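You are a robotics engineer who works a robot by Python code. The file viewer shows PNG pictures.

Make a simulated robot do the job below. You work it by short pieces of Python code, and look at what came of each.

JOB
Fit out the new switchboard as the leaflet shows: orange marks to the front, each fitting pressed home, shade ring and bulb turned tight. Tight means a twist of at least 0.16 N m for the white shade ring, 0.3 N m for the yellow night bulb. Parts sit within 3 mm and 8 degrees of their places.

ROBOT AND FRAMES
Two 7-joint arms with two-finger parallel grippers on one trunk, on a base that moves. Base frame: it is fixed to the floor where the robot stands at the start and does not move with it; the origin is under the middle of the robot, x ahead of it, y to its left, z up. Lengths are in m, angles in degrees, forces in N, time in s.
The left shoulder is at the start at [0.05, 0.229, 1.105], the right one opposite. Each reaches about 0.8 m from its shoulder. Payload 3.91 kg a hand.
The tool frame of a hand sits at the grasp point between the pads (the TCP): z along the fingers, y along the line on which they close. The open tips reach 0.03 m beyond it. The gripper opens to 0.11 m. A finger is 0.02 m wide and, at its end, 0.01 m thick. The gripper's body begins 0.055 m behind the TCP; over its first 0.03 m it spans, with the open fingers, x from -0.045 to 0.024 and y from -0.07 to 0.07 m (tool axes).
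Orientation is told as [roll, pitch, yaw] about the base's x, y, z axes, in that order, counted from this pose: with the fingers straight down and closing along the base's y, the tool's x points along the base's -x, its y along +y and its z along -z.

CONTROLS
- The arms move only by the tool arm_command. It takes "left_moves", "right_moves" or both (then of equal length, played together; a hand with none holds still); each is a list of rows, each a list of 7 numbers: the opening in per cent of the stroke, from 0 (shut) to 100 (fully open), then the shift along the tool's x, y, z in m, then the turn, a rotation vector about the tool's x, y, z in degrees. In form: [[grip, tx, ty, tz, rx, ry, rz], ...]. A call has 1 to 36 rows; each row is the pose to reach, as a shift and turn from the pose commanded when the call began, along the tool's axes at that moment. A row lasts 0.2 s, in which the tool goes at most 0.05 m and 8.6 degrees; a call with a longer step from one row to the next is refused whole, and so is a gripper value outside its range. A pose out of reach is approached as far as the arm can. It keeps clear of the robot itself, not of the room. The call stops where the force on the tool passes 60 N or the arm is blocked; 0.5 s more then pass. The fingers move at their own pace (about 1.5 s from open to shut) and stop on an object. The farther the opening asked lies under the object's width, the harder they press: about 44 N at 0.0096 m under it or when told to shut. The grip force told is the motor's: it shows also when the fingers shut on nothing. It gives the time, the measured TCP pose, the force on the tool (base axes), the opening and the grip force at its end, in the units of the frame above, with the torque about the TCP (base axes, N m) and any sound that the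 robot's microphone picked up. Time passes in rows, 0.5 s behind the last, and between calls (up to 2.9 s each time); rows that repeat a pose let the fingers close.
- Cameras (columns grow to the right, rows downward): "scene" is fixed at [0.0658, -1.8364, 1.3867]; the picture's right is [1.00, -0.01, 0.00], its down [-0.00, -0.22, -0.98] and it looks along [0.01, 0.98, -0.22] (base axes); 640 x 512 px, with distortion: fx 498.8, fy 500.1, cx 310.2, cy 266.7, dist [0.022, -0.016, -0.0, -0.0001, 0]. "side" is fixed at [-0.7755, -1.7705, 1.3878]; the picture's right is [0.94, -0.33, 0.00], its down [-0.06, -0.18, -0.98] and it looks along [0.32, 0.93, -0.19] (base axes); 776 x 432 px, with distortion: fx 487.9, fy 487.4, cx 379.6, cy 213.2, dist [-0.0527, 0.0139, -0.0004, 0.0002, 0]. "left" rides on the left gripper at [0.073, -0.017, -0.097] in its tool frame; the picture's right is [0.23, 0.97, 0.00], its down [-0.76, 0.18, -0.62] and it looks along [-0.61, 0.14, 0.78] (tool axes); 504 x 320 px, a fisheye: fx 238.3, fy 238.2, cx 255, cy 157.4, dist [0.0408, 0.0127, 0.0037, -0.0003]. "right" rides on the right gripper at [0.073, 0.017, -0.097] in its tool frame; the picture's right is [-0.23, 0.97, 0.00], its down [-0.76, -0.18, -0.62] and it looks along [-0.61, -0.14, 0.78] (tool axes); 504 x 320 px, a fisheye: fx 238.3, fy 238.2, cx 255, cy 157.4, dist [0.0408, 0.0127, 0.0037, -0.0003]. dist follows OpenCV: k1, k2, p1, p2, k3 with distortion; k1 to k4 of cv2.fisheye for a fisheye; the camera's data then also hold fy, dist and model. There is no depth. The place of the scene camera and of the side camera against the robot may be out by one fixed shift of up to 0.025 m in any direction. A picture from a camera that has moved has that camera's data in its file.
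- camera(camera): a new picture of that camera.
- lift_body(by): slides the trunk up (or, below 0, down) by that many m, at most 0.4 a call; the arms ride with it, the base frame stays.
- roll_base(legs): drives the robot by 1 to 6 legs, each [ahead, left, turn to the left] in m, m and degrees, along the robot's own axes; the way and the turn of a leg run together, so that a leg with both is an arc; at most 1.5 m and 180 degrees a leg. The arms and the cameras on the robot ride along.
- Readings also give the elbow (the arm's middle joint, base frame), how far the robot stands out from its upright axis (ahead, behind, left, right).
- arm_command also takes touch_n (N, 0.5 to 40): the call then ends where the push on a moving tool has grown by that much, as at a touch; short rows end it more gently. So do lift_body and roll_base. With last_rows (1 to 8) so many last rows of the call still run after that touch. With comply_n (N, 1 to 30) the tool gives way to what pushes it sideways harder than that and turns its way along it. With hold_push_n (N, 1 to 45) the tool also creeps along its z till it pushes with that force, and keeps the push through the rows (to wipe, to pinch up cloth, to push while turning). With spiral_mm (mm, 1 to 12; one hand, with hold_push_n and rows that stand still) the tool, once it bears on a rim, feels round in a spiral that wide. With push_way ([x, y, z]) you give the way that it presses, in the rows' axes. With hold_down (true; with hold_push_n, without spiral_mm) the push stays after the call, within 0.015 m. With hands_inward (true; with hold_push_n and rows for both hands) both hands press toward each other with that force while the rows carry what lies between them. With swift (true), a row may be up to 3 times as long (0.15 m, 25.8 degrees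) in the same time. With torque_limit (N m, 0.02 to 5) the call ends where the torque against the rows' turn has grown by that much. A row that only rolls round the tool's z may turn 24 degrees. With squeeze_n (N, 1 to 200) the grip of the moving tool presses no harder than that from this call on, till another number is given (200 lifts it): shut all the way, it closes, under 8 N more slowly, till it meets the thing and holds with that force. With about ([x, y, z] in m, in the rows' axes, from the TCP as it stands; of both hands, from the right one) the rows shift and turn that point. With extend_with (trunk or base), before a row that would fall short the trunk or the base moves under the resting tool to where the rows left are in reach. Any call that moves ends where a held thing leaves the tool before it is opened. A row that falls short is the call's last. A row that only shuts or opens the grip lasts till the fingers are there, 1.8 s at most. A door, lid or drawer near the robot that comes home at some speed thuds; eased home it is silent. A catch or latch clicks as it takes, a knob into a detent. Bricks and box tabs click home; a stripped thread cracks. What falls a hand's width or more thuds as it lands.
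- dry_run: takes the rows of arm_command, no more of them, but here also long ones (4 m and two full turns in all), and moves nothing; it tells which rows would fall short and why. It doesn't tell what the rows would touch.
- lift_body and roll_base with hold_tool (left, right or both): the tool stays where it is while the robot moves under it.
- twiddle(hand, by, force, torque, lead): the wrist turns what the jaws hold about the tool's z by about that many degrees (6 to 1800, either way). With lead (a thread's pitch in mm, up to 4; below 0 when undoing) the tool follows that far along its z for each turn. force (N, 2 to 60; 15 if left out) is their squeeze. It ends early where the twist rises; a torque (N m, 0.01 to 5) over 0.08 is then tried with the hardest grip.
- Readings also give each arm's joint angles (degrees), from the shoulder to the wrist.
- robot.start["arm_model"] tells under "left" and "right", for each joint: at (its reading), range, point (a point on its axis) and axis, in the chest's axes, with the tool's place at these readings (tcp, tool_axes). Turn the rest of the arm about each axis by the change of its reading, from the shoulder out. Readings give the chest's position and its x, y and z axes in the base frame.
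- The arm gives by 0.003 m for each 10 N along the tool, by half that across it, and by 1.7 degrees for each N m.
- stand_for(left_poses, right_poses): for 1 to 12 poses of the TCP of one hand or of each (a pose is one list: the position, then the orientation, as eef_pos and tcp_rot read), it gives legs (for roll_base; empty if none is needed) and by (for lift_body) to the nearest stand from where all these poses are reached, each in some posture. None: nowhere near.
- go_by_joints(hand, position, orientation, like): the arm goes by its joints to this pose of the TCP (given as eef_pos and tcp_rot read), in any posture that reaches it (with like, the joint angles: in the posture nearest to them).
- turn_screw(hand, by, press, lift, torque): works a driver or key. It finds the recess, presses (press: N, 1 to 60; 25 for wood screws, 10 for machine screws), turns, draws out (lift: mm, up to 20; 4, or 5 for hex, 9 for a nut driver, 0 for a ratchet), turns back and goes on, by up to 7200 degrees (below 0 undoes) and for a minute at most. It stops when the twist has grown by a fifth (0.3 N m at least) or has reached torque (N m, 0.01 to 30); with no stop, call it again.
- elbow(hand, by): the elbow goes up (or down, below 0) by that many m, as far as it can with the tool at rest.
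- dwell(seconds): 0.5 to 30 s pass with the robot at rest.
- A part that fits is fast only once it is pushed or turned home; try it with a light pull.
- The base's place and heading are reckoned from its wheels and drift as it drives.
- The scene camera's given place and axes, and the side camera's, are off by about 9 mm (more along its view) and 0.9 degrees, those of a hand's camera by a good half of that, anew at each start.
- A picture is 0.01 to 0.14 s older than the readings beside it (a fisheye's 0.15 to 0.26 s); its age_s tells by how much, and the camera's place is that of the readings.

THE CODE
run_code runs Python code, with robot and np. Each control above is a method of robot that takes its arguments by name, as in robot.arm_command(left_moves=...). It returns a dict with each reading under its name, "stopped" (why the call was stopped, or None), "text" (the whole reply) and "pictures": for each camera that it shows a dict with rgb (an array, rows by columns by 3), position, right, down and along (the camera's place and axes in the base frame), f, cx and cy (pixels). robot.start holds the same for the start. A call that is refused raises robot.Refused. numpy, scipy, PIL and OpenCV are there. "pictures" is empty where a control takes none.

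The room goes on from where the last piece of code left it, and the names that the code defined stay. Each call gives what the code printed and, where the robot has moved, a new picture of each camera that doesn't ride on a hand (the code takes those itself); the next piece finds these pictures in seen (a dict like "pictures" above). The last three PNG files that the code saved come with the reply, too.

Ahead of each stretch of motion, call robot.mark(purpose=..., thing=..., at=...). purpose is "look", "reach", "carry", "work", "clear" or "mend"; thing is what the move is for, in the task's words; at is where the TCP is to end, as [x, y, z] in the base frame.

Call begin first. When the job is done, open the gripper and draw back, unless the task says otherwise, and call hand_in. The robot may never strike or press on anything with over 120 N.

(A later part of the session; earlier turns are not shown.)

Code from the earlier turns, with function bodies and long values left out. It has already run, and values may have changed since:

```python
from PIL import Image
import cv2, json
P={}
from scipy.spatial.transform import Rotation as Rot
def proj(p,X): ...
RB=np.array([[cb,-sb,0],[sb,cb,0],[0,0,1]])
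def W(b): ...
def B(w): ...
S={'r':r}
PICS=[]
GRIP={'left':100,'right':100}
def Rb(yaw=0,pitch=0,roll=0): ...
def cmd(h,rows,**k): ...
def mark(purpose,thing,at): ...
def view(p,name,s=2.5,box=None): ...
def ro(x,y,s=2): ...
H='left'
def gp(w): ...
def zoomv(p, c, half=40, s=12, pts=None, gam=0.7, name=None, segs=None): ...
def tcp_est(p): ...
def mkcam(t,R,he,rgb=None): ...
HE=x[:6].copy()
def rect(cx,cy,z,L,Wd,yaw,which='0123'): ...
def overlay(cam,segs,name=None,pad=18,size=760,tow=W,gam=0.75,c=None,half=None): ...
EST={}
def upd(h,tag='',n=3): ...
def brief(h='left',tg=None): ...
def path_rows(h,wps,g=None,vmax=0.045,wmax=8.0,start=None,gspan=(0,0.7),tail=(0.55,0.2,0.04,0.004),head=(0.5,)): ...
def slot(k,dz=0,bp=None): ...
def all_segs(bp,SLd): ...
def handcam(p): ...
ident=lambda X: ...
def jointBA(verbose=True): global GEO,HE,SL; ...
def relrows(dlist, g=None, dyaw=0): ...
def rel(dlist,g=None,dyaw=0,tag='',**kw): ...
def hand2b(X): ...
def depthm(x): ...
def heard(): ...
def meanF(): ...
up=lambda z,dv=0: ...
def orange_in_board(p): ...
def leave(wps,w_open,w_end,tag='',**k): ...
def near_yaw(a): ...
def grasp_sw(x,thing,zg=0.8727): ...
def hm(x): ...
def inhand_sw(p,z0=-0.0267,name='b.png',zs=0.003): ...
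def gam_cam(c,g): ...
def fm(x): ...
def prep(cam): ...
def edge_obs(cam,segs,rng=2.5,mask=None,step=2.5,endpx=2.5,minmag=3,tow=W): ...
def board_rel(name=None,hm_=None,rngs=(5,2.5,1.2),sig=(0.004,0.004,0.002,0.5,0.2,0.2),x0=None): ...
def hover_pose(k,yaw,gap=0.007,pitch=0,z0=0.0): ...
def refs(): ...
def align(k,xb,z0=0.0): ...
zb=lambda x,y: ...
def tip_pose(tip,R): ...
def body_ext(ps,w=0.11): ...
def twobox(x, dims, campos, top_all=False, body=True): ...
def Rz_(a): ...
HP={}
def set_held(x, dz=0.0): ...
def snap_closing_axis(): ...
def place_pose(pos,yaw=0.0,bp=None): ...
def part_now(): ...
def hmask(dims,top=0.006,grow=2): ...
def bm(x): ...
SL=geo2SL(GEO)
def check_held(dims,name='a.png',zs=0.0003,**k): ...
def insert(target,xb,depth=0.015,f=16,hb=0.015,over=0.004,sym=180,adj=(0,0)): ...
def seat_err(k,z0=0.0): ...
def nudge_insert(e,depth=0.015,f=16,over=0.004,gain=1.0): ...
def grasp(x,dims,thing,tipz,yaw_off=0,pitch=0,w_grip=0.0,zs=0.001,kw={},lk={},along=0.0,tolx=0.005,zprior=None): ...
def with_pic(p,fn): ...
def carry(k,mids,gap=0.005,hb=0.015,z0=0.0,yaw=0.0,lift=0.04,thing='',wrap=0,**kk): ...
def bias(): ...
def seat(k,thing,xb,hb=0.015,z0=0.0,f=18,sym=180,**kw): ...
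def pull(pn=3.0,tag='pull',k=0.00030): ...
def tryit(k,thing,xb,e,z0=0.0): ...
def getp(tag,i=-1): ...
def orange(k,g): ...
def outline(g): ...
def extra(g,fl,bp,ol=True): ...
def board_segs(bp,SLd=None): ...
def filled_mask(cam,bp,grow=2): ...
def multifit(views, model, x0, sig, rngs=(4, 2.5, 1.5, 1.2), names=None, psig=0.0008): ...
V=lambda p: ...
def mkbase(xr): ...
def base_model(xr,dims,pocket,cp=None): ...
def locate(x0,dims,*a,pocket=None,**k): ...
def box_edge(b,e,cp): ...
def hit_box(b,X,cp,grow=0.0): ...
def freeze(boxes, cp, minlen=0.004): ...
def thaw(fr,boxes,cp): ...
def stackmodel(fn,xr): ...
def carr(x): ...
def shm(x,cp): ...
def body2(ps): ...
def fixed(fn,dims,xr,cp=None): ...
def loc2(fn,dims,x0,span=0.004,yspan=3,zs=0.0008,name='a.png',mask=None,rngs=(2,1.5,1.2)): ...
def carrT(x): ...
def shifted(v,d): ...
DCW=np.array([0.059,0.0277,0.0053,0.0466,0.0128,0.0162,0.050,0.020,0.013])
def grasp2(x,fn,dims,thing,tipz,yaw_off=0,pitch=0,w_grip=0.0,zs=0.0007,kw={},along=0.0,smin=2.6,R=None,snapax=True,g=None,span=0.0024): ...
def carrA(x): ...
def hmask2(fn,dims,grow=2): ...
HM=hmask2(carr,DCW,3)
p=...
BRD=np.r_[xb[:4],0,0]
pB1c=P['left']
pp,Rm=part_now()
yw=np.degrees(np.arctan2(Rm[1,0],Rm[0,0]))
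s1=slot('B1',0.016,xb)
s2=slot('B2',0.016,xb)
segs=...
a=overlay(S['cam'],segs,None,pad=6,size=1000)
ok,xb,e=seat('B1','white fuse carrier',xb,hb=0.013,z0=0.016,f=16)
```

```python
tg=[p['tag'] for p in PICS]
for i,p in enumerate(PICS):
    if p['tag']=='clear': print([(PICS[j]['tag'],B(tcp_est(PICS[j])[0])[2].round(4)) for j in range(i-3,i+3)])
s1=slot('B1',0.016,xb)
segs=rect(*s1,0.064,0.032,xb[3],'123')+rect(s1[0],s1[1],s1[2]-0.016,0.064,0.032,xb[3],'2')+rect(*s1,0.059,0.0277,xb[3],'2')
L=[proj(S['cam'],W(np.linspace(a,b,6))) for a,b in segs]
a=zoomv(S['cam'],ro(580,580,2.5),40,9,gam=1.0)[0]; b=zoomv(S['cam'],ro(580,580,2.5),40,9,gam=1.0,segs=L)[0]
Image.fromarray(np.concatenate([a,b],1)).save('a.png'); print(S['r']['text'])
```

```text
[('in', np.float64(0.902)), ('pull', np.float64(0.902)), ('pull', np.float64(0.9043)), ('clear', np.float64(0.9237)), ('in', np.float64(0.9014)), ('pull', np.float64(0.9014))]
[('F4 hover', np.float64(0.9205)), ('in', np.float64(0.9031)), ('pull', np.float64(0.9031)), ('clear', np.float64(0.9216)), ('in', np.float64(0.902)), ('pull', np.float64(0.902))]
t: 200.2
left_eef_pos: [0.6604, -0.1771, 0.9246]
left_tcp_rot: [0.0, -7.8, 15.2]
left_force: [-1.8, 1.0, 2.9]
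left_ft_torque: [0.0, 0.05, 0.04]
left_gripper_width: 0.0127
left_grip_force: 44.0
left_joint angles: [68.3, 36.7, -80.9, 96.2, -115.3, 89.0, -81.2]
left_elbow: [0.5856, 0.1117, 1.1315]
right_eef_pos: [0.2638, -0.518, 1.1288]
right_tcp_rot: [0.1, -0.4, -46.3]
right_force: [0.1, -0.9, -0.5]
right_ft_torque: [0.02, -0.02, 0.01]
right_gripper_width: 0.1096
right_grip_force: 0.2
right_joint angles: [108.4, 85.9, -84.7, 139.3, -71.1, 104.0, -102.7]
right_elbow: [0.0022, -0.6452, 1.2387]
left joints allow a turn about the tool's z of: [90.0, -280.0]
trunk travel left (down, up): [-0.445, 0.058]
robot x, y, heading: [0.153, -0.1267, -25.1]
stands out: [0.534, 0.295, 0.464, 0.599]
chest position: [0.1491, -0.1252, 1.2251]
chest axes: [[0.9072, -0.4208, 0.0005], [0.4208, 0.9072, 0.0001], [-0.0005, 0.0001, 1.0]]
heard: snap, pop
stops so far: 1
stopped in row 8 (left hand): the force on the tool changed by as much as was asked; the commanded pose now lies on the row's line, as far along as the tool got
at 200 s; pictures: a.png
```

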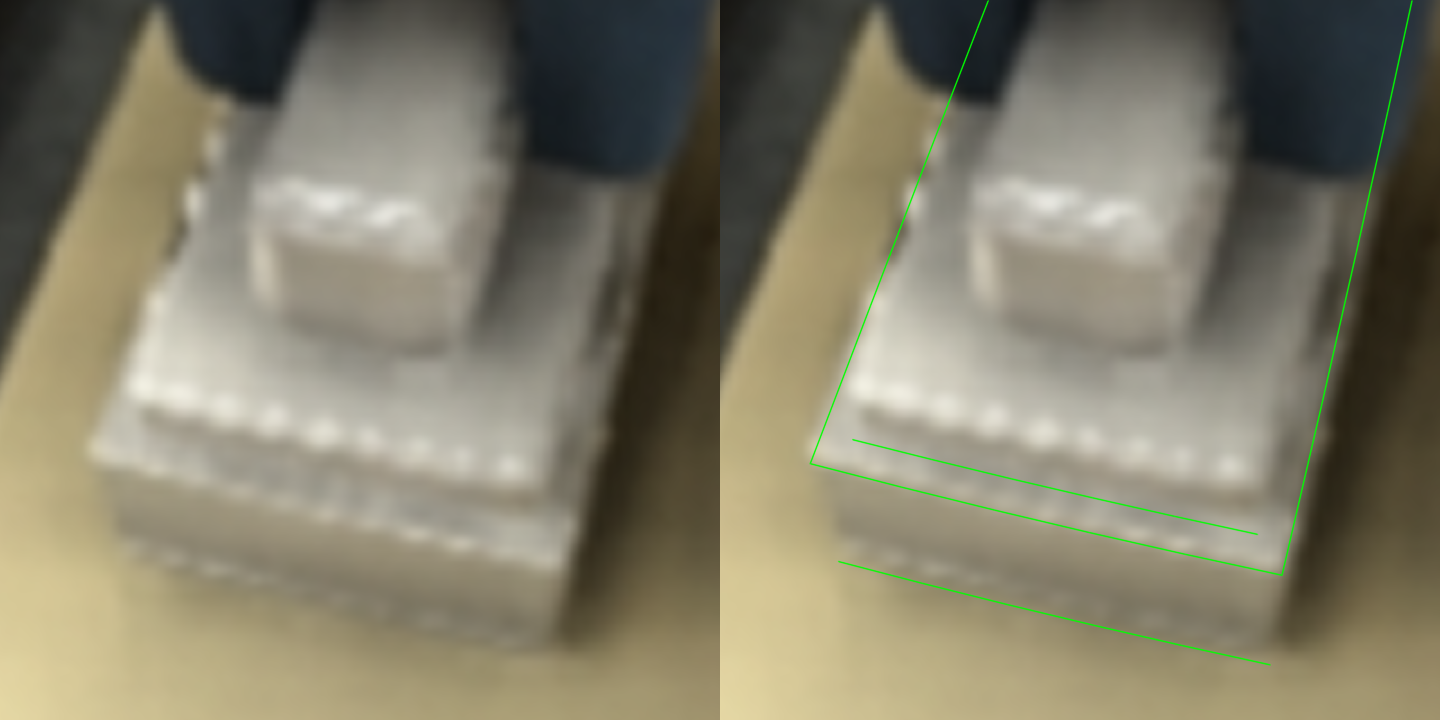

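```python
mark('mend','white fuse carrier',EST[H][0]+[0,0,0.016])
z_in=B(EST[H][0])[2]
p=rel([[0,0,z] for z in (0.002,0.007,0.013,0.0155,0.016)],tag='clear')
xb=board_rel(None,HM); pp,Rm=part_now(); print((pp-slot('B1',0.016,xb))*1000)
s1=slot('B1',0.016,xb)
segs=rect(*s1,0.064,0.032,xb[3],'123')+rect(s1[0],s1[1],s1[2]-0.016,0.064,0.032,xb[3],'2')+rect(*s1,0.051,0.021,xb[3],'2')
L=[proj(S['cam'],W(np.linspace(a,b,6))) for a,b in segs]
a=zoomv(S['cam'],ro(580,600,2.5),40,9,gam=1.0)[0]; b=zoomv(S['cam'],ro(580,600,2.5),40,9,gam=1.0,segs=L)[0]
Image.fromarray(np.concatenate([a,b],1)).save('a.png')
```

```text
t=201.3 uvz [ 0.5905 -0.3456  0.9404] rpy [-0.1 -7.8 -0.1] F [-0.8  0.6  0.4] T [-0.01 -0.02  0.  ] w 0.0127 g 43.6 q [70, 37, -80, 97, -114, 91, -81] zc 1.2253 
   >> left joints allow a turn about the tool's z of: [90.0, -270.0]
fit [ 0.4904 -0.3443  0.8668 -0.2086 -0.3433 -0.2415] n 262 rms 0.2 per edge 
TCP in board frame (mm) [100.38  -1.36  73.18]
[ 0.6411 -0.9108 15.8305]
at 201 s; pictures: scene, side, a.png
```

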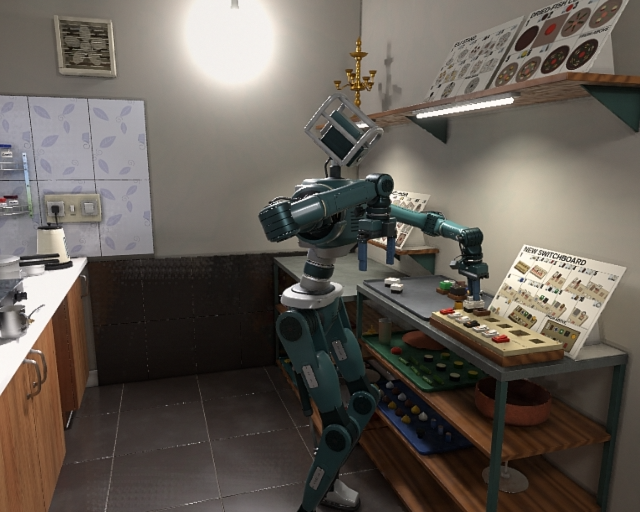

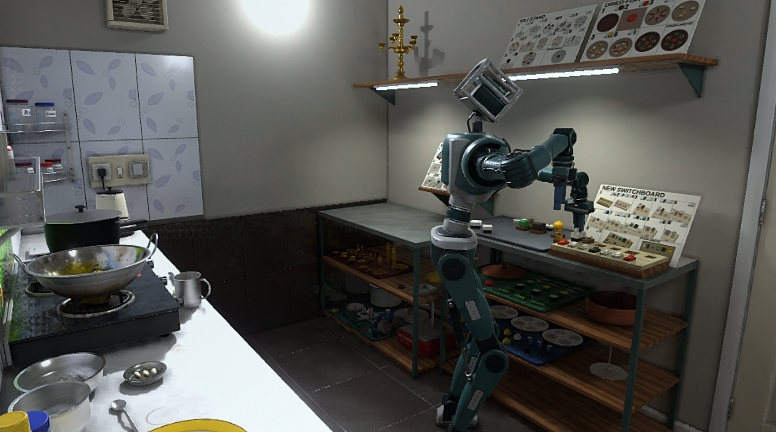

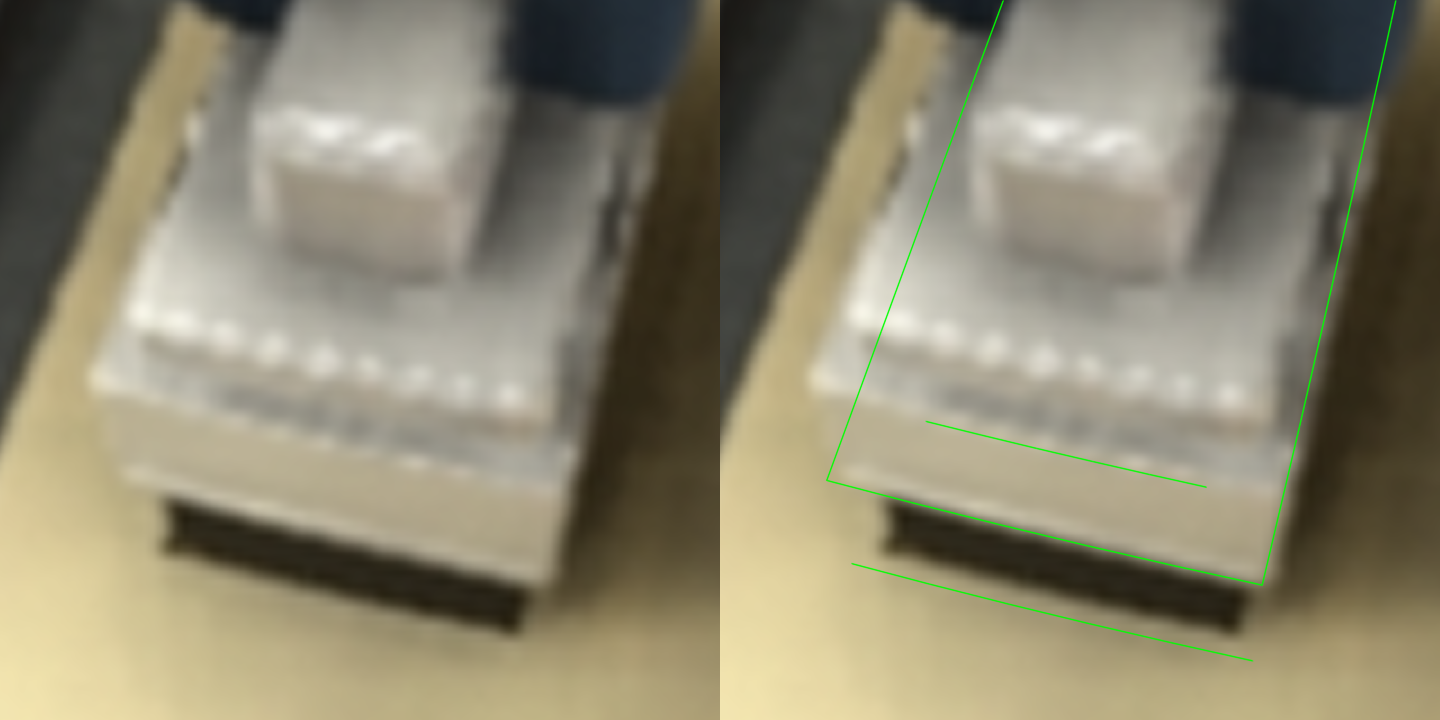

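```python
def press(d,dz,over=0.0055,back=0.001,f=28,dyaw=0.0,step=0.005):
    # straight press by position: dz down to the seat, 'over' beyond it, then eased back; touch_n only guards
    zs=list(np.linspace(0,dz,int(np.ceil(dz/step))+1)[1:])+[dz+over*0.6,dz+over,dz+over,dz+(over+back)/2,dz+back*1.3,dz+back]
    p=rel([[d[0],d[1],-z] for z in zs],dyaw=float(dyaw),touch_n=f,tag='in'); S['hd']=heard(); return p
mark('mend','white fuse base with its carrier',EST[H][0]-[0,0,0.015])
p=press([-0.0002,0.0005],0.0148)
xb,e=seat_err('B1',0.016)
```

```text
t=202.8 uvz [ 0.5921 -0.3457  0.9409] rpy [-0.4 -8.4 -0. ] F [ 2.3 -0.   5. ] T [-0.07  0.04  0.02] w 0.0127 g 44.3 q [70, 37, -80, 97, -115, 90, -81] zc 1.2251 
   >> left joints allow a turn about the tool's z of: [90.0, -270.0]
   >> stopped in row 5 (left hand): the force on the tool changed by as much as was asked; the commanded pose now lies on the row's line, as far along as the tool got
fit [ 0.4909 -0.3427  0.8659 -0.0748 -0.0274 -0.2   ] n 270 rms 0.2 per edge 
TCP in board frame (mm) [101.45  -2.85  74.68]
part - seat (mm) [ 2.14 -2.98 17.36]
at 203 s; pictures: scene, side
```

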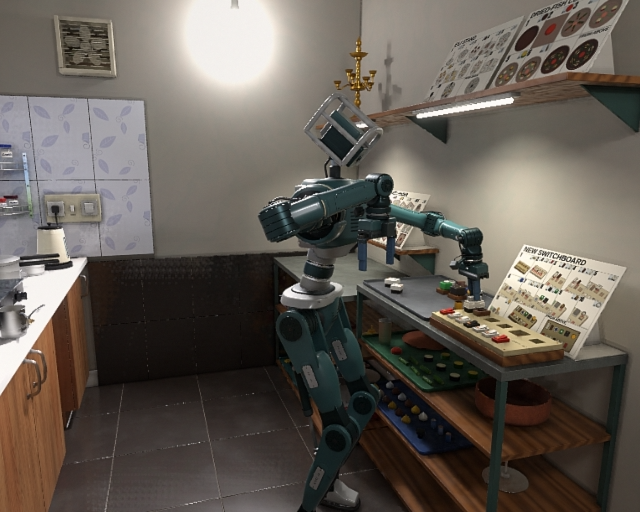

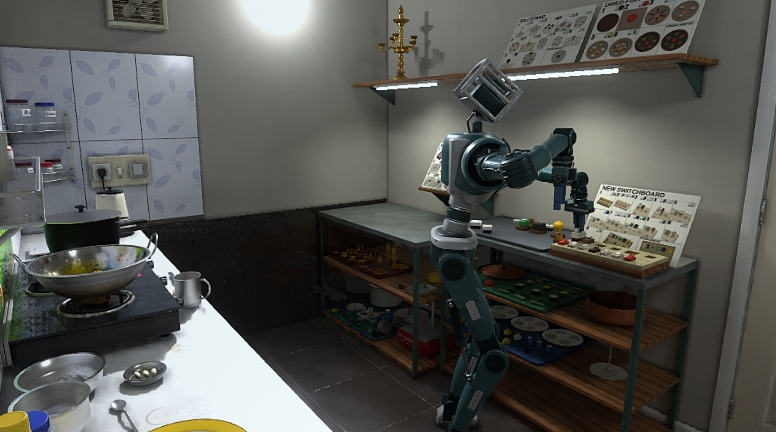

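```python
p=upd(H,'rim',n=5); xb,e=seat_err('B1',0.016)
pp,Rm=part_now(); yw=np.degrees(np.arctan2(Rm[1,0],Rm[0,0])); print(yw,np.degrees(Rm[:2,2]))
s0=slot('B1',0,xb)
segs=rect(*s0,SL['B1'][2],SL['B1'][3],xb[3],'123')+rect(*pp,0.064,0.032,yw,'123')+rect(pp[0],pp[1],pp[2]-0.016,0.064,0.032,yw,'2')+rect(*pp,0.059,0.0277,yw,'2')
L=[proj(S['cam'],W(np.linspace(a,b,6))) for a,b in segs]
a=zoomv(S['cam'],ro(580,600,2.5),40,9,gam=1.0)[0]; b=zoomv(S['cam'],ro(580,600,2.5),40,9,gam=1.0,segs=L)[0]
Image.fromarray(np.concatenate([a,b],1)).save('a.png')
ims=[zoomv(q,ro(580,540,2.5),55,4,gam=1.0)[0] for q in (pB1c,getp('in',-2),getp('clear'),p)]
Image.fromarray(np.concatenate(ims,1)).save('b.png')
```

```text
fit [ 0.4909 -0.3427  0.8659 -0.0737 -0.0279 -0.1955] n 270 rms 0.2 per edge 
TCP in board frame (mm) [101.45  -2.85  74.67]
part - seat (mm) [ 2.15 -2.98 17.36]
-0.0789094001669901 [-0.6418  0.4209]
at 203 s; pictures: a.png, b.png
```

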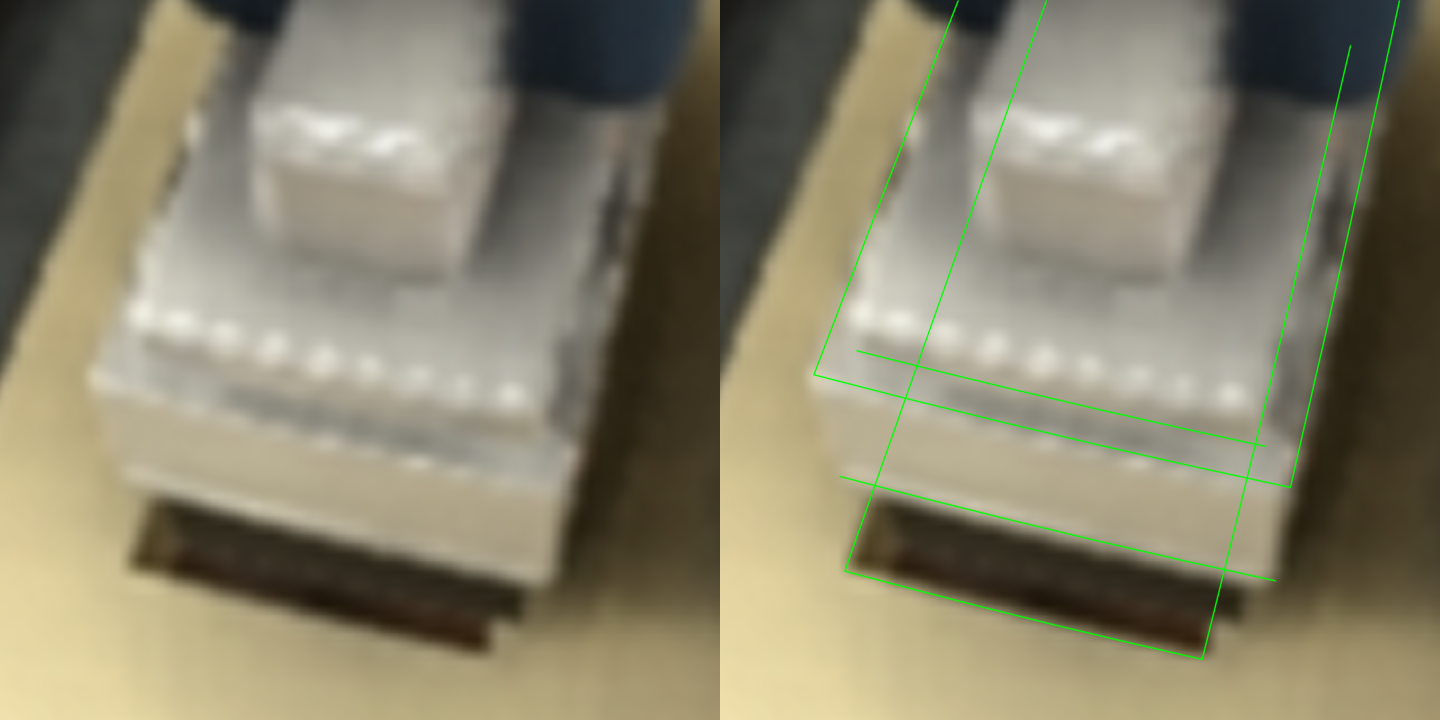

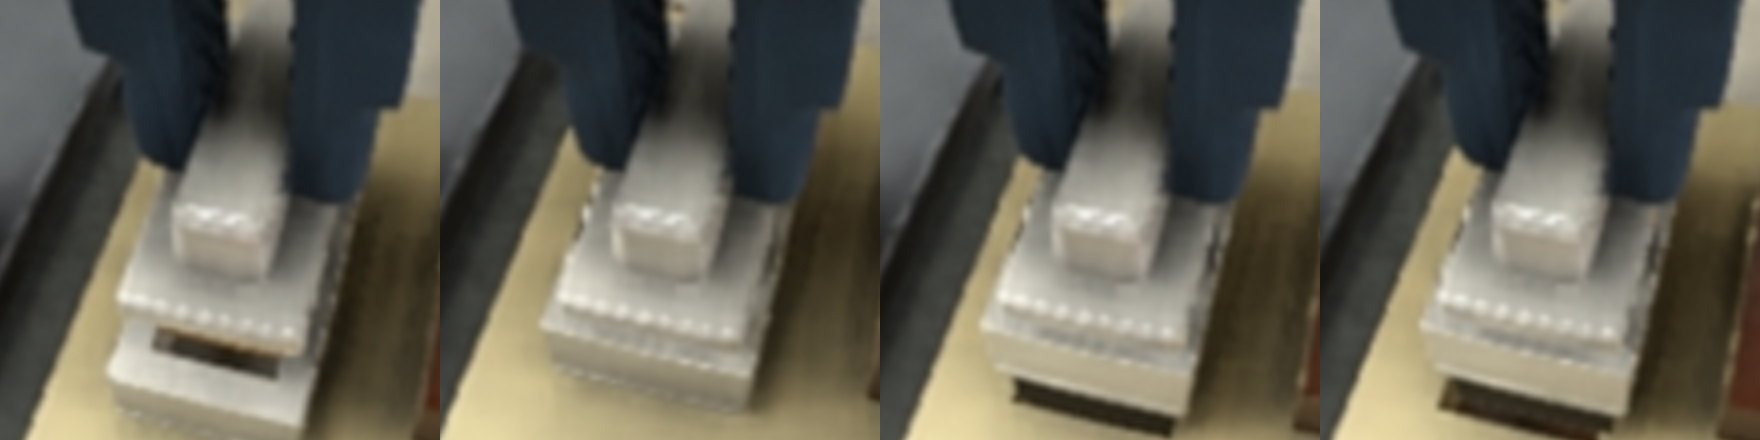

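```python
BRD=np.r_[xb[:4],0,0]
hv=place_pose(slot('B1',0.016+0.015+0.004,xb),0,xb); mark('mend','white fuse base with its carrier',hv[0])
p0,R0_=EST[H]
d=hv[0]-p0; rv=Rot.from_matrix(R0_.T@hv[1]).as_rotvec(degrees=True)
rows=[[0.0]+(R0_.T@(np.array([d[0]*f,d[1]*f,d[2]*g]))).tolist()+(rv*f).tolist() for f,g in [(0.1,0.8),(0.8,1),(0.99,1),(1,1)]]
cmd(H,rows); p=upd(H,'B1 hover2'); brief(H,hv); xb,e=seat_err('B1',0.016)
pp,Rm=part_now(); print(np.degrees(Rm[:2,2]), np.degrees(np.arctan2(Rm[1,0],Rm[0,0])))
zoomv(S['cam'],ro(580,600,2.5),40,9,gam=1.0,name='a.png')
```

```text
t=203.7 uvz [ 0.5879 -0.3412  0.9407] rpy [ 0.3 -7.6 -0.2] F [0.1 0.4 0.1] T [-0.01 -0.03  0.  ] w 0.0127 g 44.1 q [70, 37, -80, 98, -114, 91, -80] zc 1.2253 ('err', [-2.4, 1.8, -1.8])
   >> left joints allow a turn about the tool's z of: [90.0, -270.0]
fit [ 0.4899 -0.3423  0.8657 -0.1315  0.0398 -0.2228] n 254 rms 0.21 per edge 
TCP in board frame (mm) [98.34  1.33 74.66]
part - seat (mm) [-1.54  1.66 17.29]
[ 0.1349 -0.2953] -0.11091055705917971
at 204 s; pictures: scene, side, a.png
```

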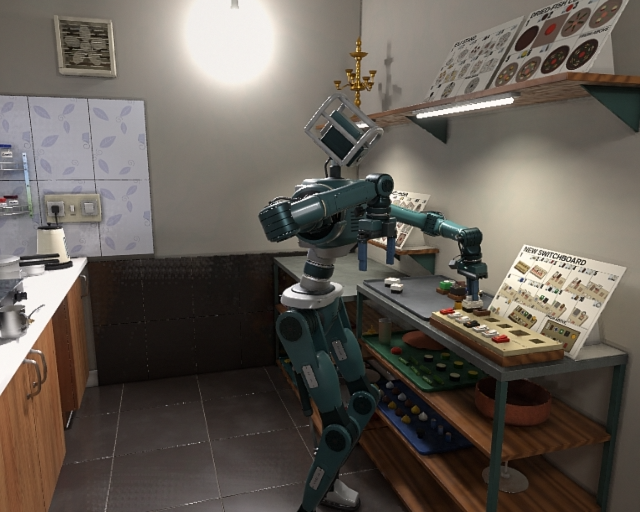

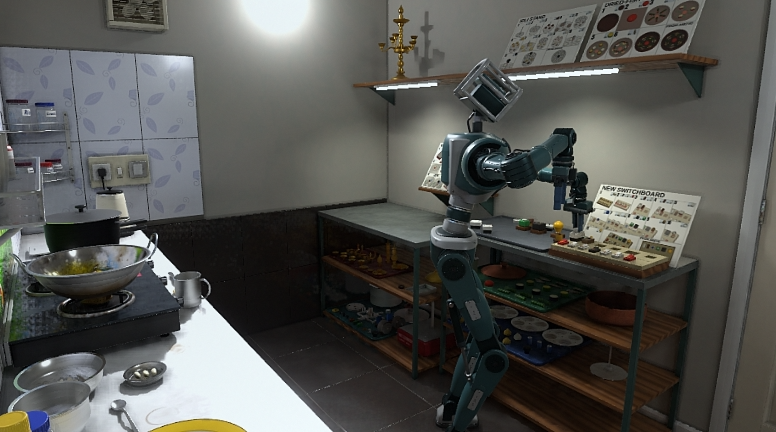

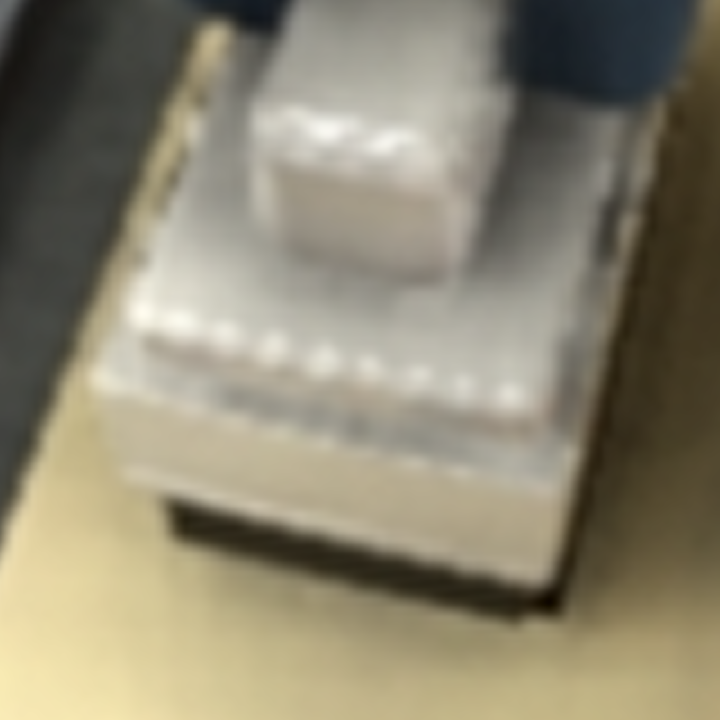

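```python
p=upd(H,'B1 hover2b',n=5); print(p.get('age_s'), B(EST[H][0])); xb,e=seat_err('B1',0.016)
pp,Rm=part_now(); yw=np.degrees(np.arctan2(Rm[1,0],Rm[0,0]))
s0=slot('B1',0,xb)
segs=rect(*s0,SL['B1'][2],SL['B1'][3],xb[3],'123')+rect(pp[0],pp[1],pp[2]-0.017,0.064,0.032,yw,'2')+rect(pp[0],pp[1],pp[2]-0.032,0.060,0.028,yw,'2')
L=[proj(S['cam'],W(np.linspace(a,b,6))) for a,b in segs]
a=zoomv(S['cam'],ro(580,600,2.5),40,9,gam=1.0)[0]; b=zoomv(S['cam'],ro(580,600,2.5),40,9,gam=1.0,segs=L)[0]
Image.fromarray(np.concatenate([a,b],1)).save('a.png')
```

```text
0.158 [ 0.5879 -0.3412  0.9407]
fit [ 0.4899 -0.3423  0.8657 -0.1301  0.0423 -0.2171] n 253 rms 0.21 per edge 
TCP in board frame (mm) [98.34  1.34 74.66]
part - seat (mm) [-1.54  1.66 17.28]
at 204 s; pictures: a.png
```

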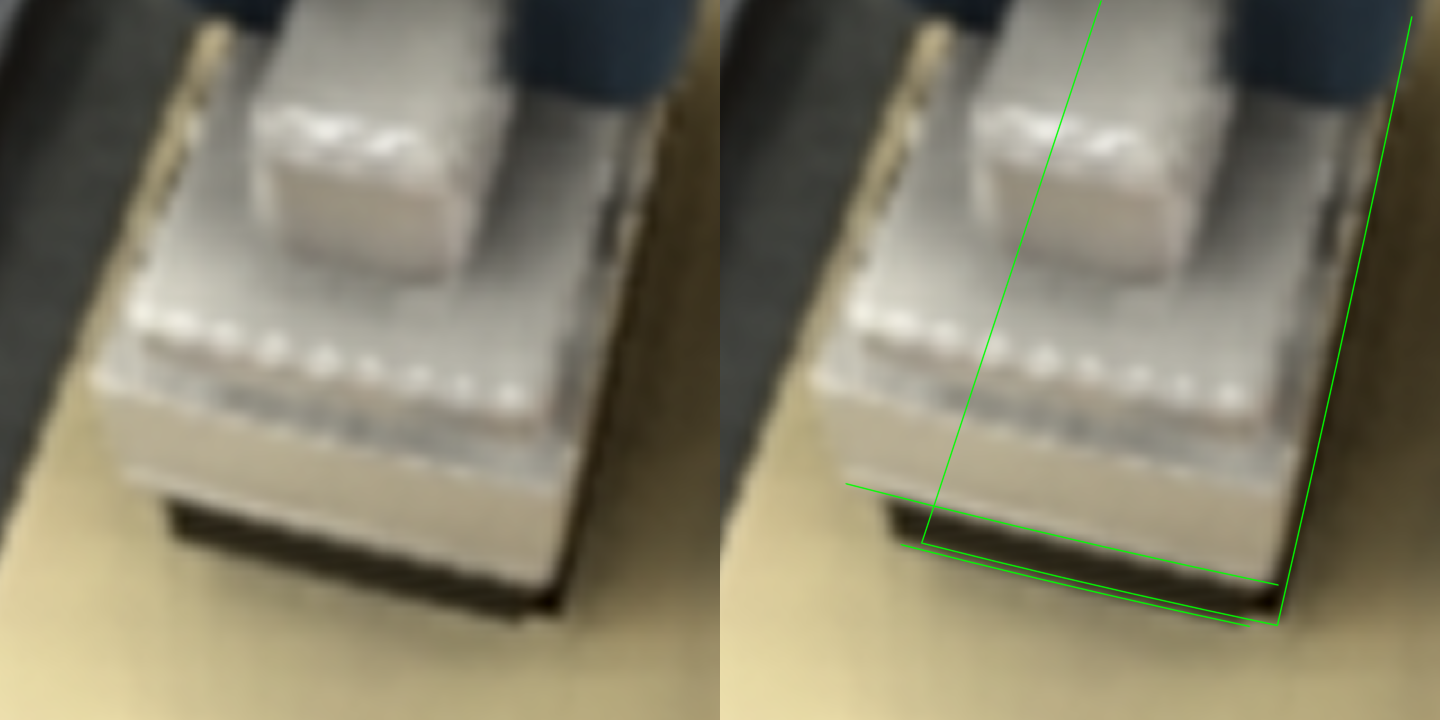

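```python
def press2(d,dz,up=0.0015,over=0.005,back=0.001,f=25,dyaw=0.0,step=0.005):
    pre=[[d[0]*0.7,d[1]*0.7,up],[d[0],d[1],up*0.8],[d[0],d[1],up*0.3]]
    zs=list(np.linspace(0.002,dz,int(np.ceil(dz/step))+1))+[dz+over*0.6,dz+over,dz+over,dz+(over+back)/2,dz+back*1.3,dz+back]
    p=rel(pre+[[d[0],d[1],-z] for z in zs],dyaw=float(dyaw),touch_n=f,tag='in'); S['hd']=heard(); return p
mark('mend','white fuse base with its carrier',EST[H][0]-[0,0,0.0158])
p=press2([0.0021,-0.0022],0.0158)
xb,e=seat_err('B1',0.016); zoomv(S['cam'],ro(580,600,2.5),40,9,gam=1.0,name='a.png');
```

```text
t=206.7 uvz [ 0.5917 -0.3438  0.9249] rpy [ 0.2 -7.9 -0.3] F [ 1.6 -1.6  1.2] T [-0.19 -0.14  0.15] w 0.0127 g 44.0 q [68, 37, -81, 96, -115, 89, -81] zc 1.2252 
   >> left joints allow a turn about the tool's z of: [90.0, -270.0]
fit [ 0.4922 -0.343   0.8659 -0.1731  0.0534 -0.113 ] n 258 rms 0.12 per edge 
TCP in board frame (mm) [99.62 -0.47 58.85]
part - seat (mm) [ 0.11 -0.21  1.5 ]
at 207 s; pictures: scene, side, a.png
```

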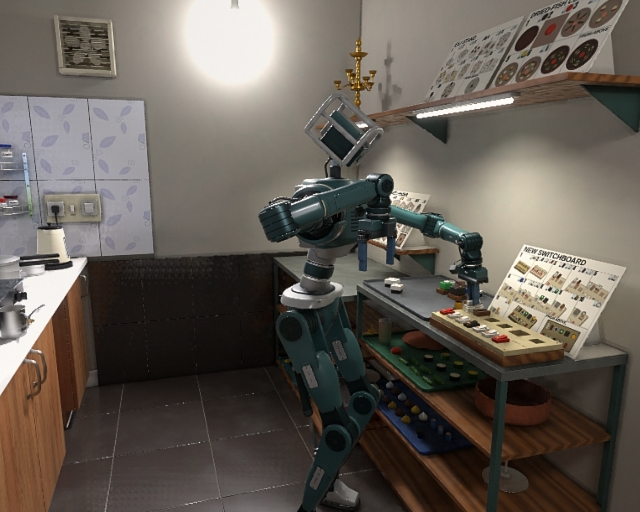

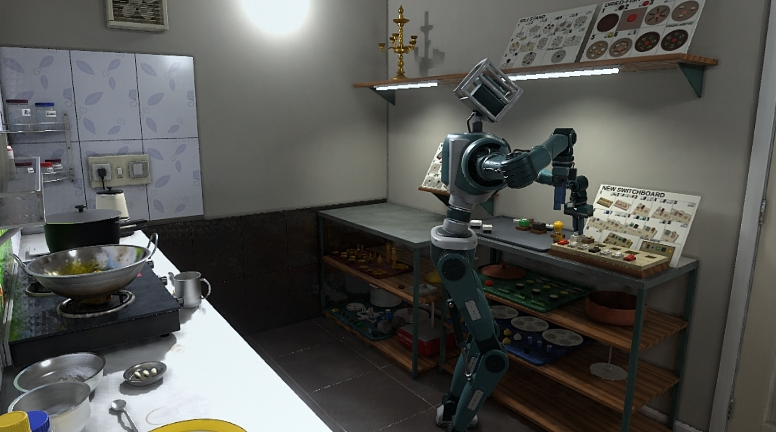

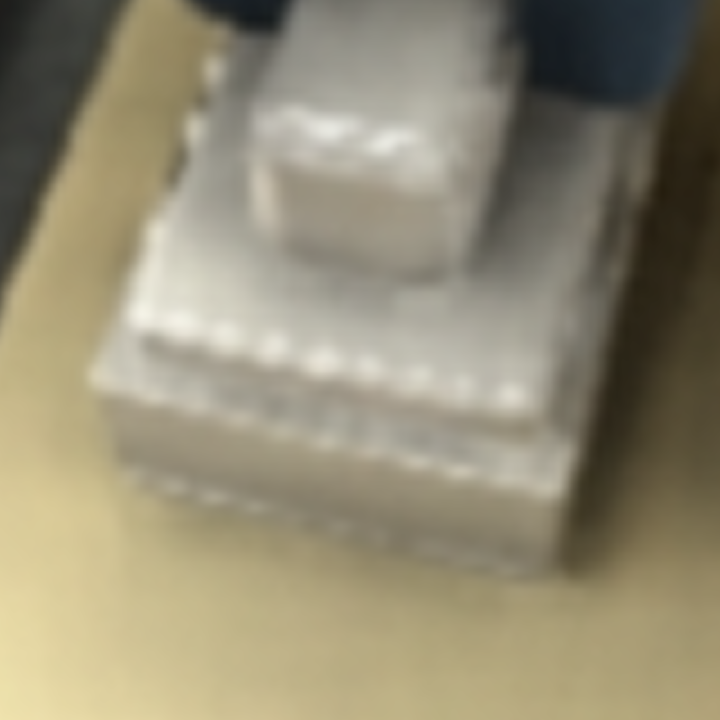

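```python
mark('work','white fuse base with its carrier',EST[H][0])
p=rel([[0,0,-z] for z in (0.004,0.007,0.008,0.008,0.004,0.0015,0.0006,0.0005)],tag='in'); S['hd']=heard()
xb,e=seat_err('B1',0.016)
```

```text
t=208.4 uvz [ 0.5908 -0.3439  0.9247] rpy [ 0.4 -7.7 -0.2] F [-0.1  0.3  2.6] T [-0.02 -0.17  0.06] w 0.0127 g 43.6 q [68, 36, -81, 96, -115, 89, -81] zc 1.2251 
   >> left joints allow a turn about the tool's z of: [90.0, -280.0]
fit [ 0.491  -0.3429  0.8658 -0.1329  0.0716  0.0093] n 257 rms 0.12 per edge 
TCP in board frame (mm) [99.8  -0.7  58.89]
part - seat (mm) [ 0.18 -0.32  1.53]
at 208 s; pictures: scene, side
```

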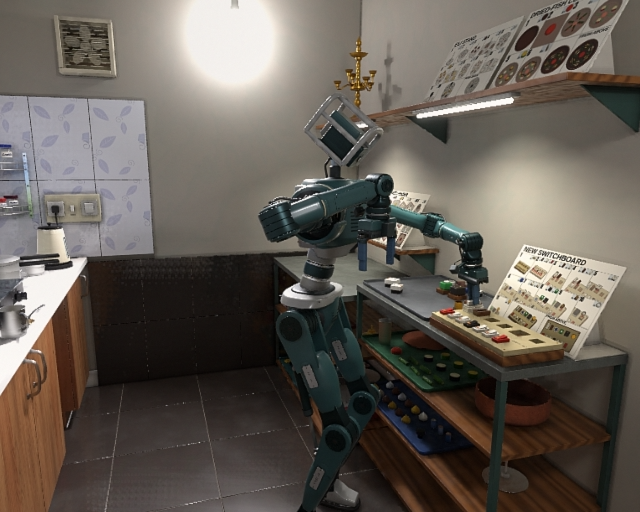

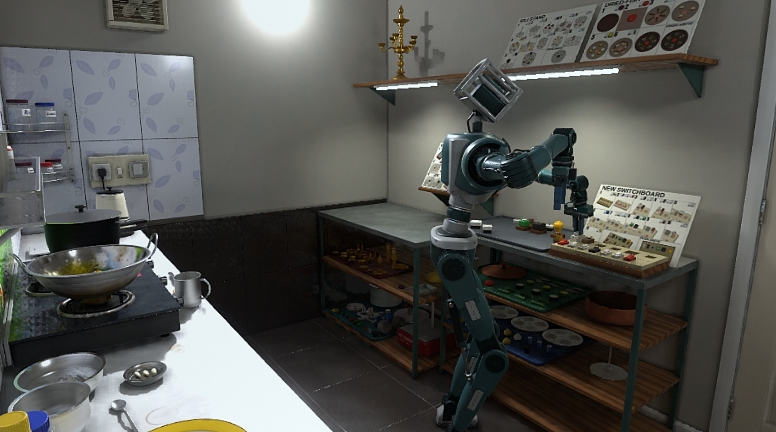

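```python
mark('work','white fuse base with its carrier',EST[H][0])
p=rel([[0,0,0.0012],[0,0,0.0019],[0,0,0.0019],[0,0,0.0019]],tag='pull'); print(meanF())
xb,e=seat_err('B1',0.016)
```

```text
t=209.3 uvz [ 0.5918 -0.3445  0.9247] rpy [ 0.4 -7.5 -0.3] F [-1.   0.3  0.2] T [-0.05 -0.12  0.03] w 0.0127 g 43.6 q [68, 36, -81, 96, -115, 89, -81] zc 1.2252 
   >> left joints allow a turn about the tool's z of: [90.0, -270.0]
[ 0.3004 -0.5694  0.33  ]
fit [ 0.4918 -0.3433  0.8657 -0.2183  0.0842 -0.0129] n 258 rms 0.13 per edge 
TCP in board frame (mm) [100.04  -0.71  59.02]
part - seat (mm) [ 0.29 -0.3   1.66]
at 209 s; pictures: scene, side
```

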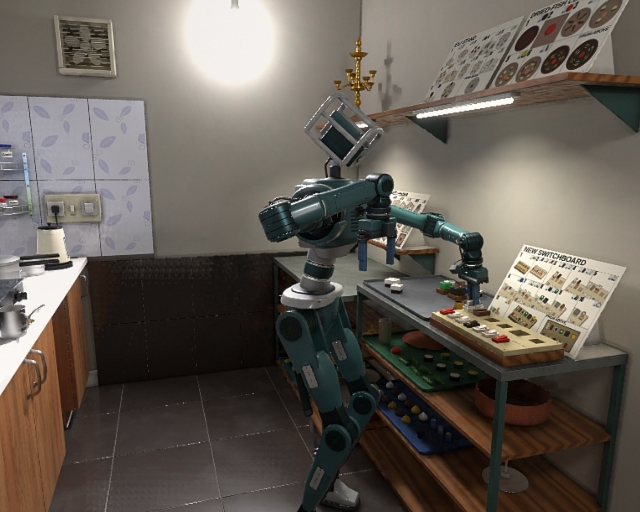

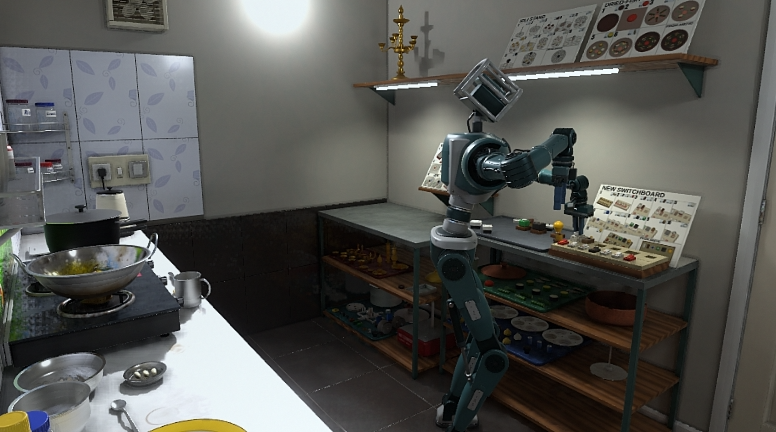

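```python
p=rel([[0,0,0.0013],[0,0,0.0013],[0,0,0.0013]],tag='pull'); print(meanF())
xb,e=seat_err('B1',0.016)
```

```text
t=210.0 uvz [ 0.5917 -0.3445  0.9249] rpy [ 0.4 -7.6 -0.3] F [ 1.6 -0.4 -1.9] T [-0.08 -0.17  0.04] w 0.0127 g 43.7 q [68, 36, -81, 96, -115, 89, -81] zc 1.2252 
   >> left joints allow a turn about the tool's z of: [90.0, -270.0]
[ 1.6096 -0.8239 -1.91  ]
fit [ 0.4919 -0.3433  0.8656 -0.2446  0.0821 -0.0246] n 257 rms 0.12 per edge 
TCP in board frame (mm) [99.88 -0.67 59.25]
part - seat (mm) [ 0.19 -0.27  1.89]
at 210 s; pictures: scene, side
```

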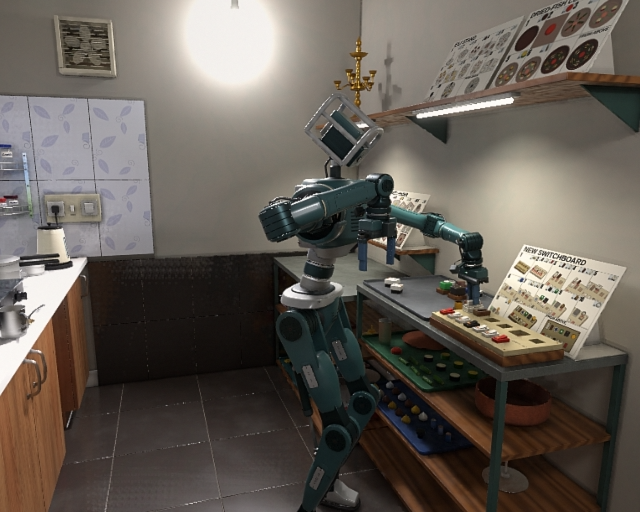

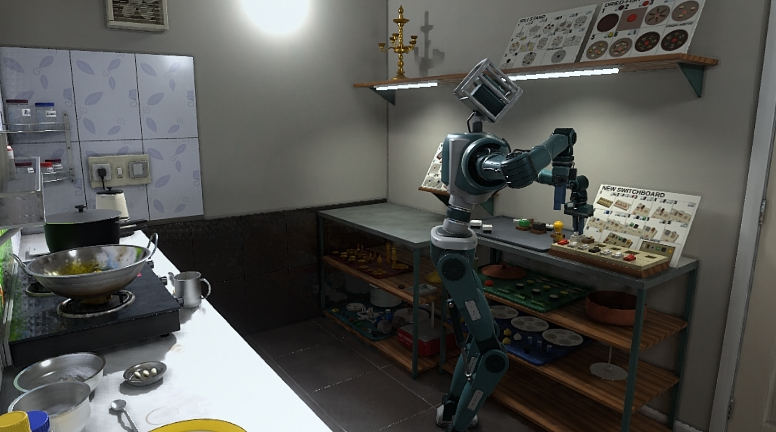

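```python
mark('mend','white fuse base with its carrier',EST[H][0]+[0,0,0.024])
p=rel([[0,0,z] for z in (0.002,0.008,0.016,0.022,0.0238,0.024)],tag='clear')
xb,e=seat_err('B1',0.016); pp,Rm=part_now(); print(np.degrees(Rm[:2,2]), np.degrees(np.arctan2(Rm[1,0],Rm[0,0])))
zoomv(S['cam'],ro(580,600,2.5),40,9,gam=1.0,name='a.png');
```

```text
t=211.5 uvz [ 0.5909 -0.3443  0.9517] rpy [ 0.5 -7.3 -0.3] F [-0.2  0.5 -1.8] T [ 0.02 -0.01  0.02] w 0.0127 g 44.4 q [71, 37, -80, 97, -112, 92, -81] zc 1.2253 
   >> left joints allow a turn about the tool's z of: [90.0, -270.0]
fit [ 0.4914 -0.3435  0.8671 -0.0795  0.0022  0.1751] n 262 rms 0.13 per edge 
TCP in board frame (mm) [99.25 -0.68 84.93]
part - seat (mm) [-0.41 -0.19 27.57]
[ 0.4233 -0.4877] -0.23148127616865674
at 212 s; pictures: scene, side, a.png
```

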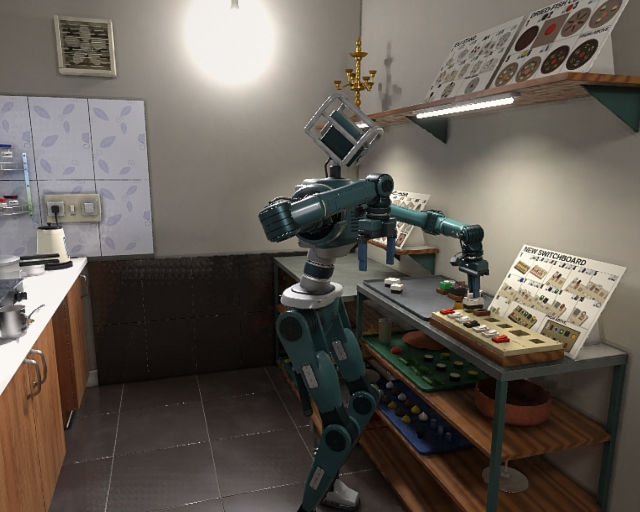

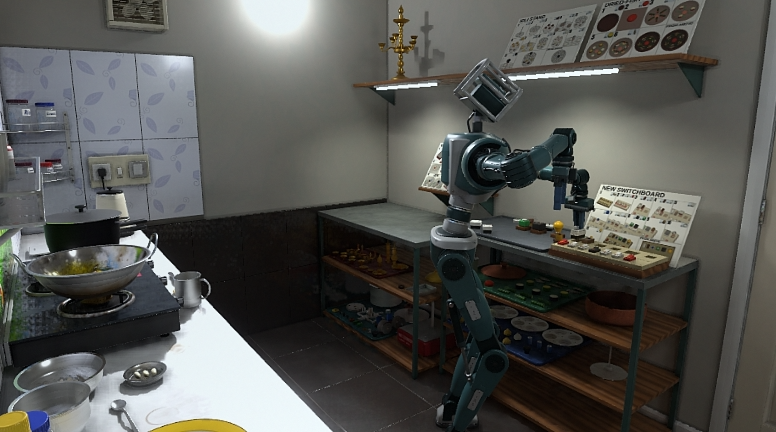

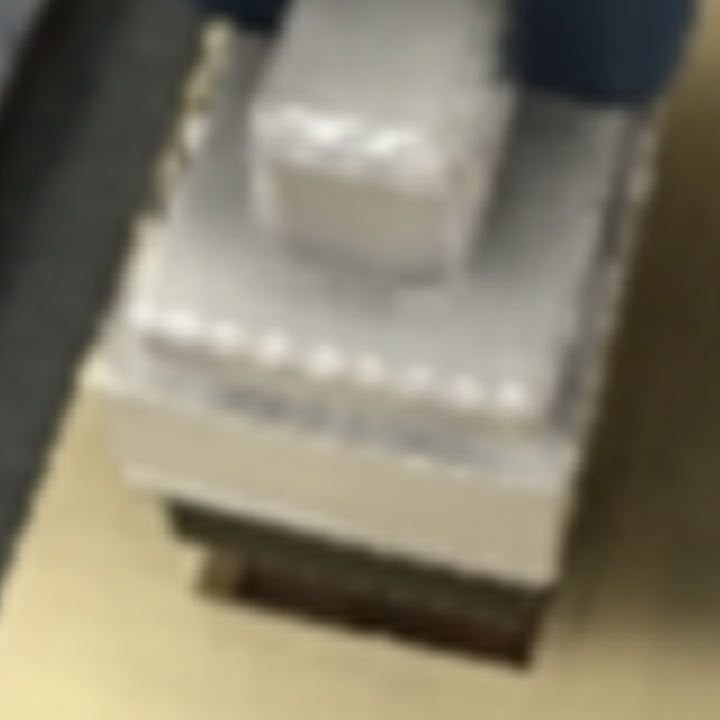

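```python
def insert3(d,zs,level=True,foot=0.031,dyaw=0.0,tag='in',nlat=2,**kw):
    # rows: the foot of the held part is shifted by d (bench u,v) and zs, and the part is set upright on the way
    p0,R0_=EST[H]; pp,Rm=part_now(); ft=W(pp)-RB@Rm[:,2]*foot
    rv=np.cross(RB@Rm[:,2],[0,0,1.])*(1 if level else 0)+np.radians([0,0,dyaw]); rows=[]
    for i,z in enumerate(zs):
        f=min(1,(i+1)/nlat); Q=Rot.from_rotvec(rv*f).as_matrix(); t=ft+W([d[0]*f,d[1]*f,z])+Q@(p0-ft)
        rows.append([GRIP[H]]+(R0_.T@(t-p0)).tolist()+np.degrees(R0_.T@rv*f).tolist())
    cmd(H,rows,**kw); p=upd(H,tag); brief(); S['hd']=heard(); return p
mark('mend','white fuse base with its carrier',EST[H][0]-[0,0,0.0268])
p=insert3([0.001,-0.0002],[-0.003,-0.007,-0.009,-0.011]+list(np.arange(-0.015,-0.044,-0.004)),dyaw=0.1,touch_n=18)
xb,e=seat_err('B1',0.016)
```

```text
t=214.4 uvz [ 0.5923 -0.3438  0.9244] rpy [ 0.1 -7.8 -0.1] F [-3.5  0.6  3.7] T [-0.    0.02  0.05] w 0.0127 g 43.9 q [68, 37, -81, 96, -115, 89, -81] zc 1.2233 
   >> left joints allow a turn about the tool's z of: [90.0, -280.0]
   >> stopped in row 12 (left hand): the force on the tool changed by as much as was asked; the commanded pose now lies on the row's line, as far along as the tool got
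fit [ 0.4922 -0.3429  0.8656 -0.1052  0.0956 -0.0181] n 258 rms 0.13 per edge 
TCP in board frame (mm) [100.17  -0.61  58.75]
part - seat (mm) [ 0.65 -0.43  1.4 ]
at 214 s; pictures: scene, side
```

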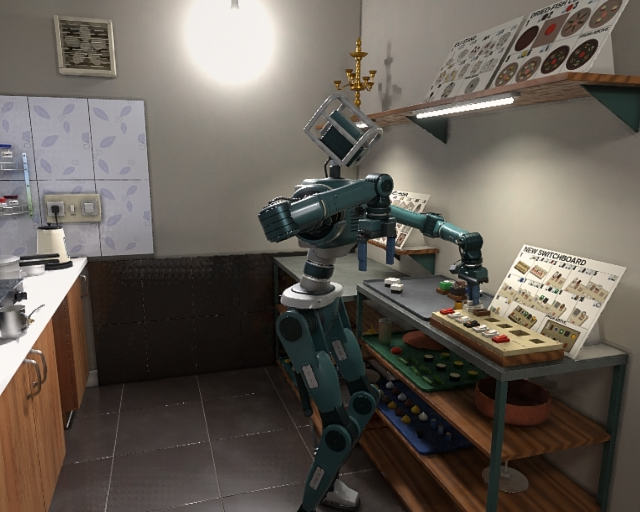

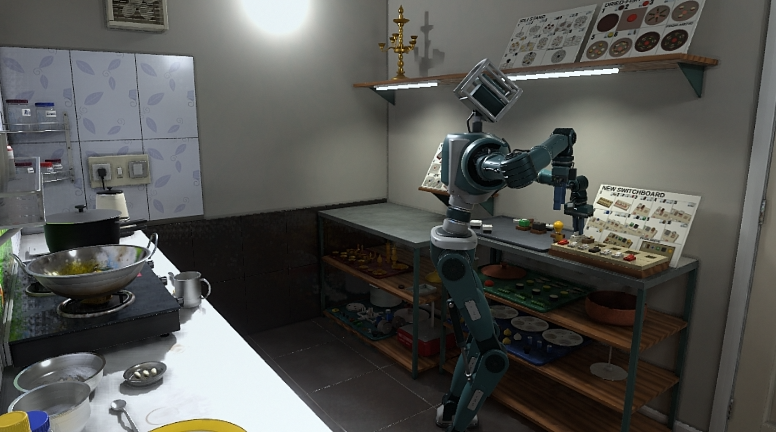

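```python
BRD=np.r_[xb[:4],0,0]
s0=slot('B1',0,xb); ps=tip_pose(s0+[0,0,0.0045],Rb(xb[3],0)); mark('mend','white fuse base',ps[0])
rows=path_rows(H,[ps],gp(0.040),start=EST[H],vmax=0.012,wmax=4,tail=(0.5,0.12,0.02))
for r_ in rows: r_[0]=gp(0.040)
rows=[[gp(0.040),0,0,0,0,0,0]]+rows
cmd(H,rows,touch_n=8); p=upd(H,'regrip low'); brief(H,ps)
xb=board_rel(None,hmask2(carr,DCW,6)); view(p,'a.png',2.5)
```

```text
t=216.9 uvz [ 0.5942 -0.3416  0.9025] rpy [ 0.  -0.3 -0.1] F [0.6 0.8 0.5] T [-0.01  0.01  0.01] w 0.0401 g 0.0 q [66, 37, -80, 90, -110, 86, -87] zc 1.2244 ('err', [-0.8, 1.4, 0.1])
   >> left joints allow a turn about the tool's z of: [80.0, -280.0]
fit [ 0.4905 -0.3427  0.866  -0.2068  0.1179 -0.0223] n 246 rms 0.18 per edge 
TCP in board frame (mm) [103.78   1.5   36.49]
at 217 s; pictures: scene, side, a.png
```

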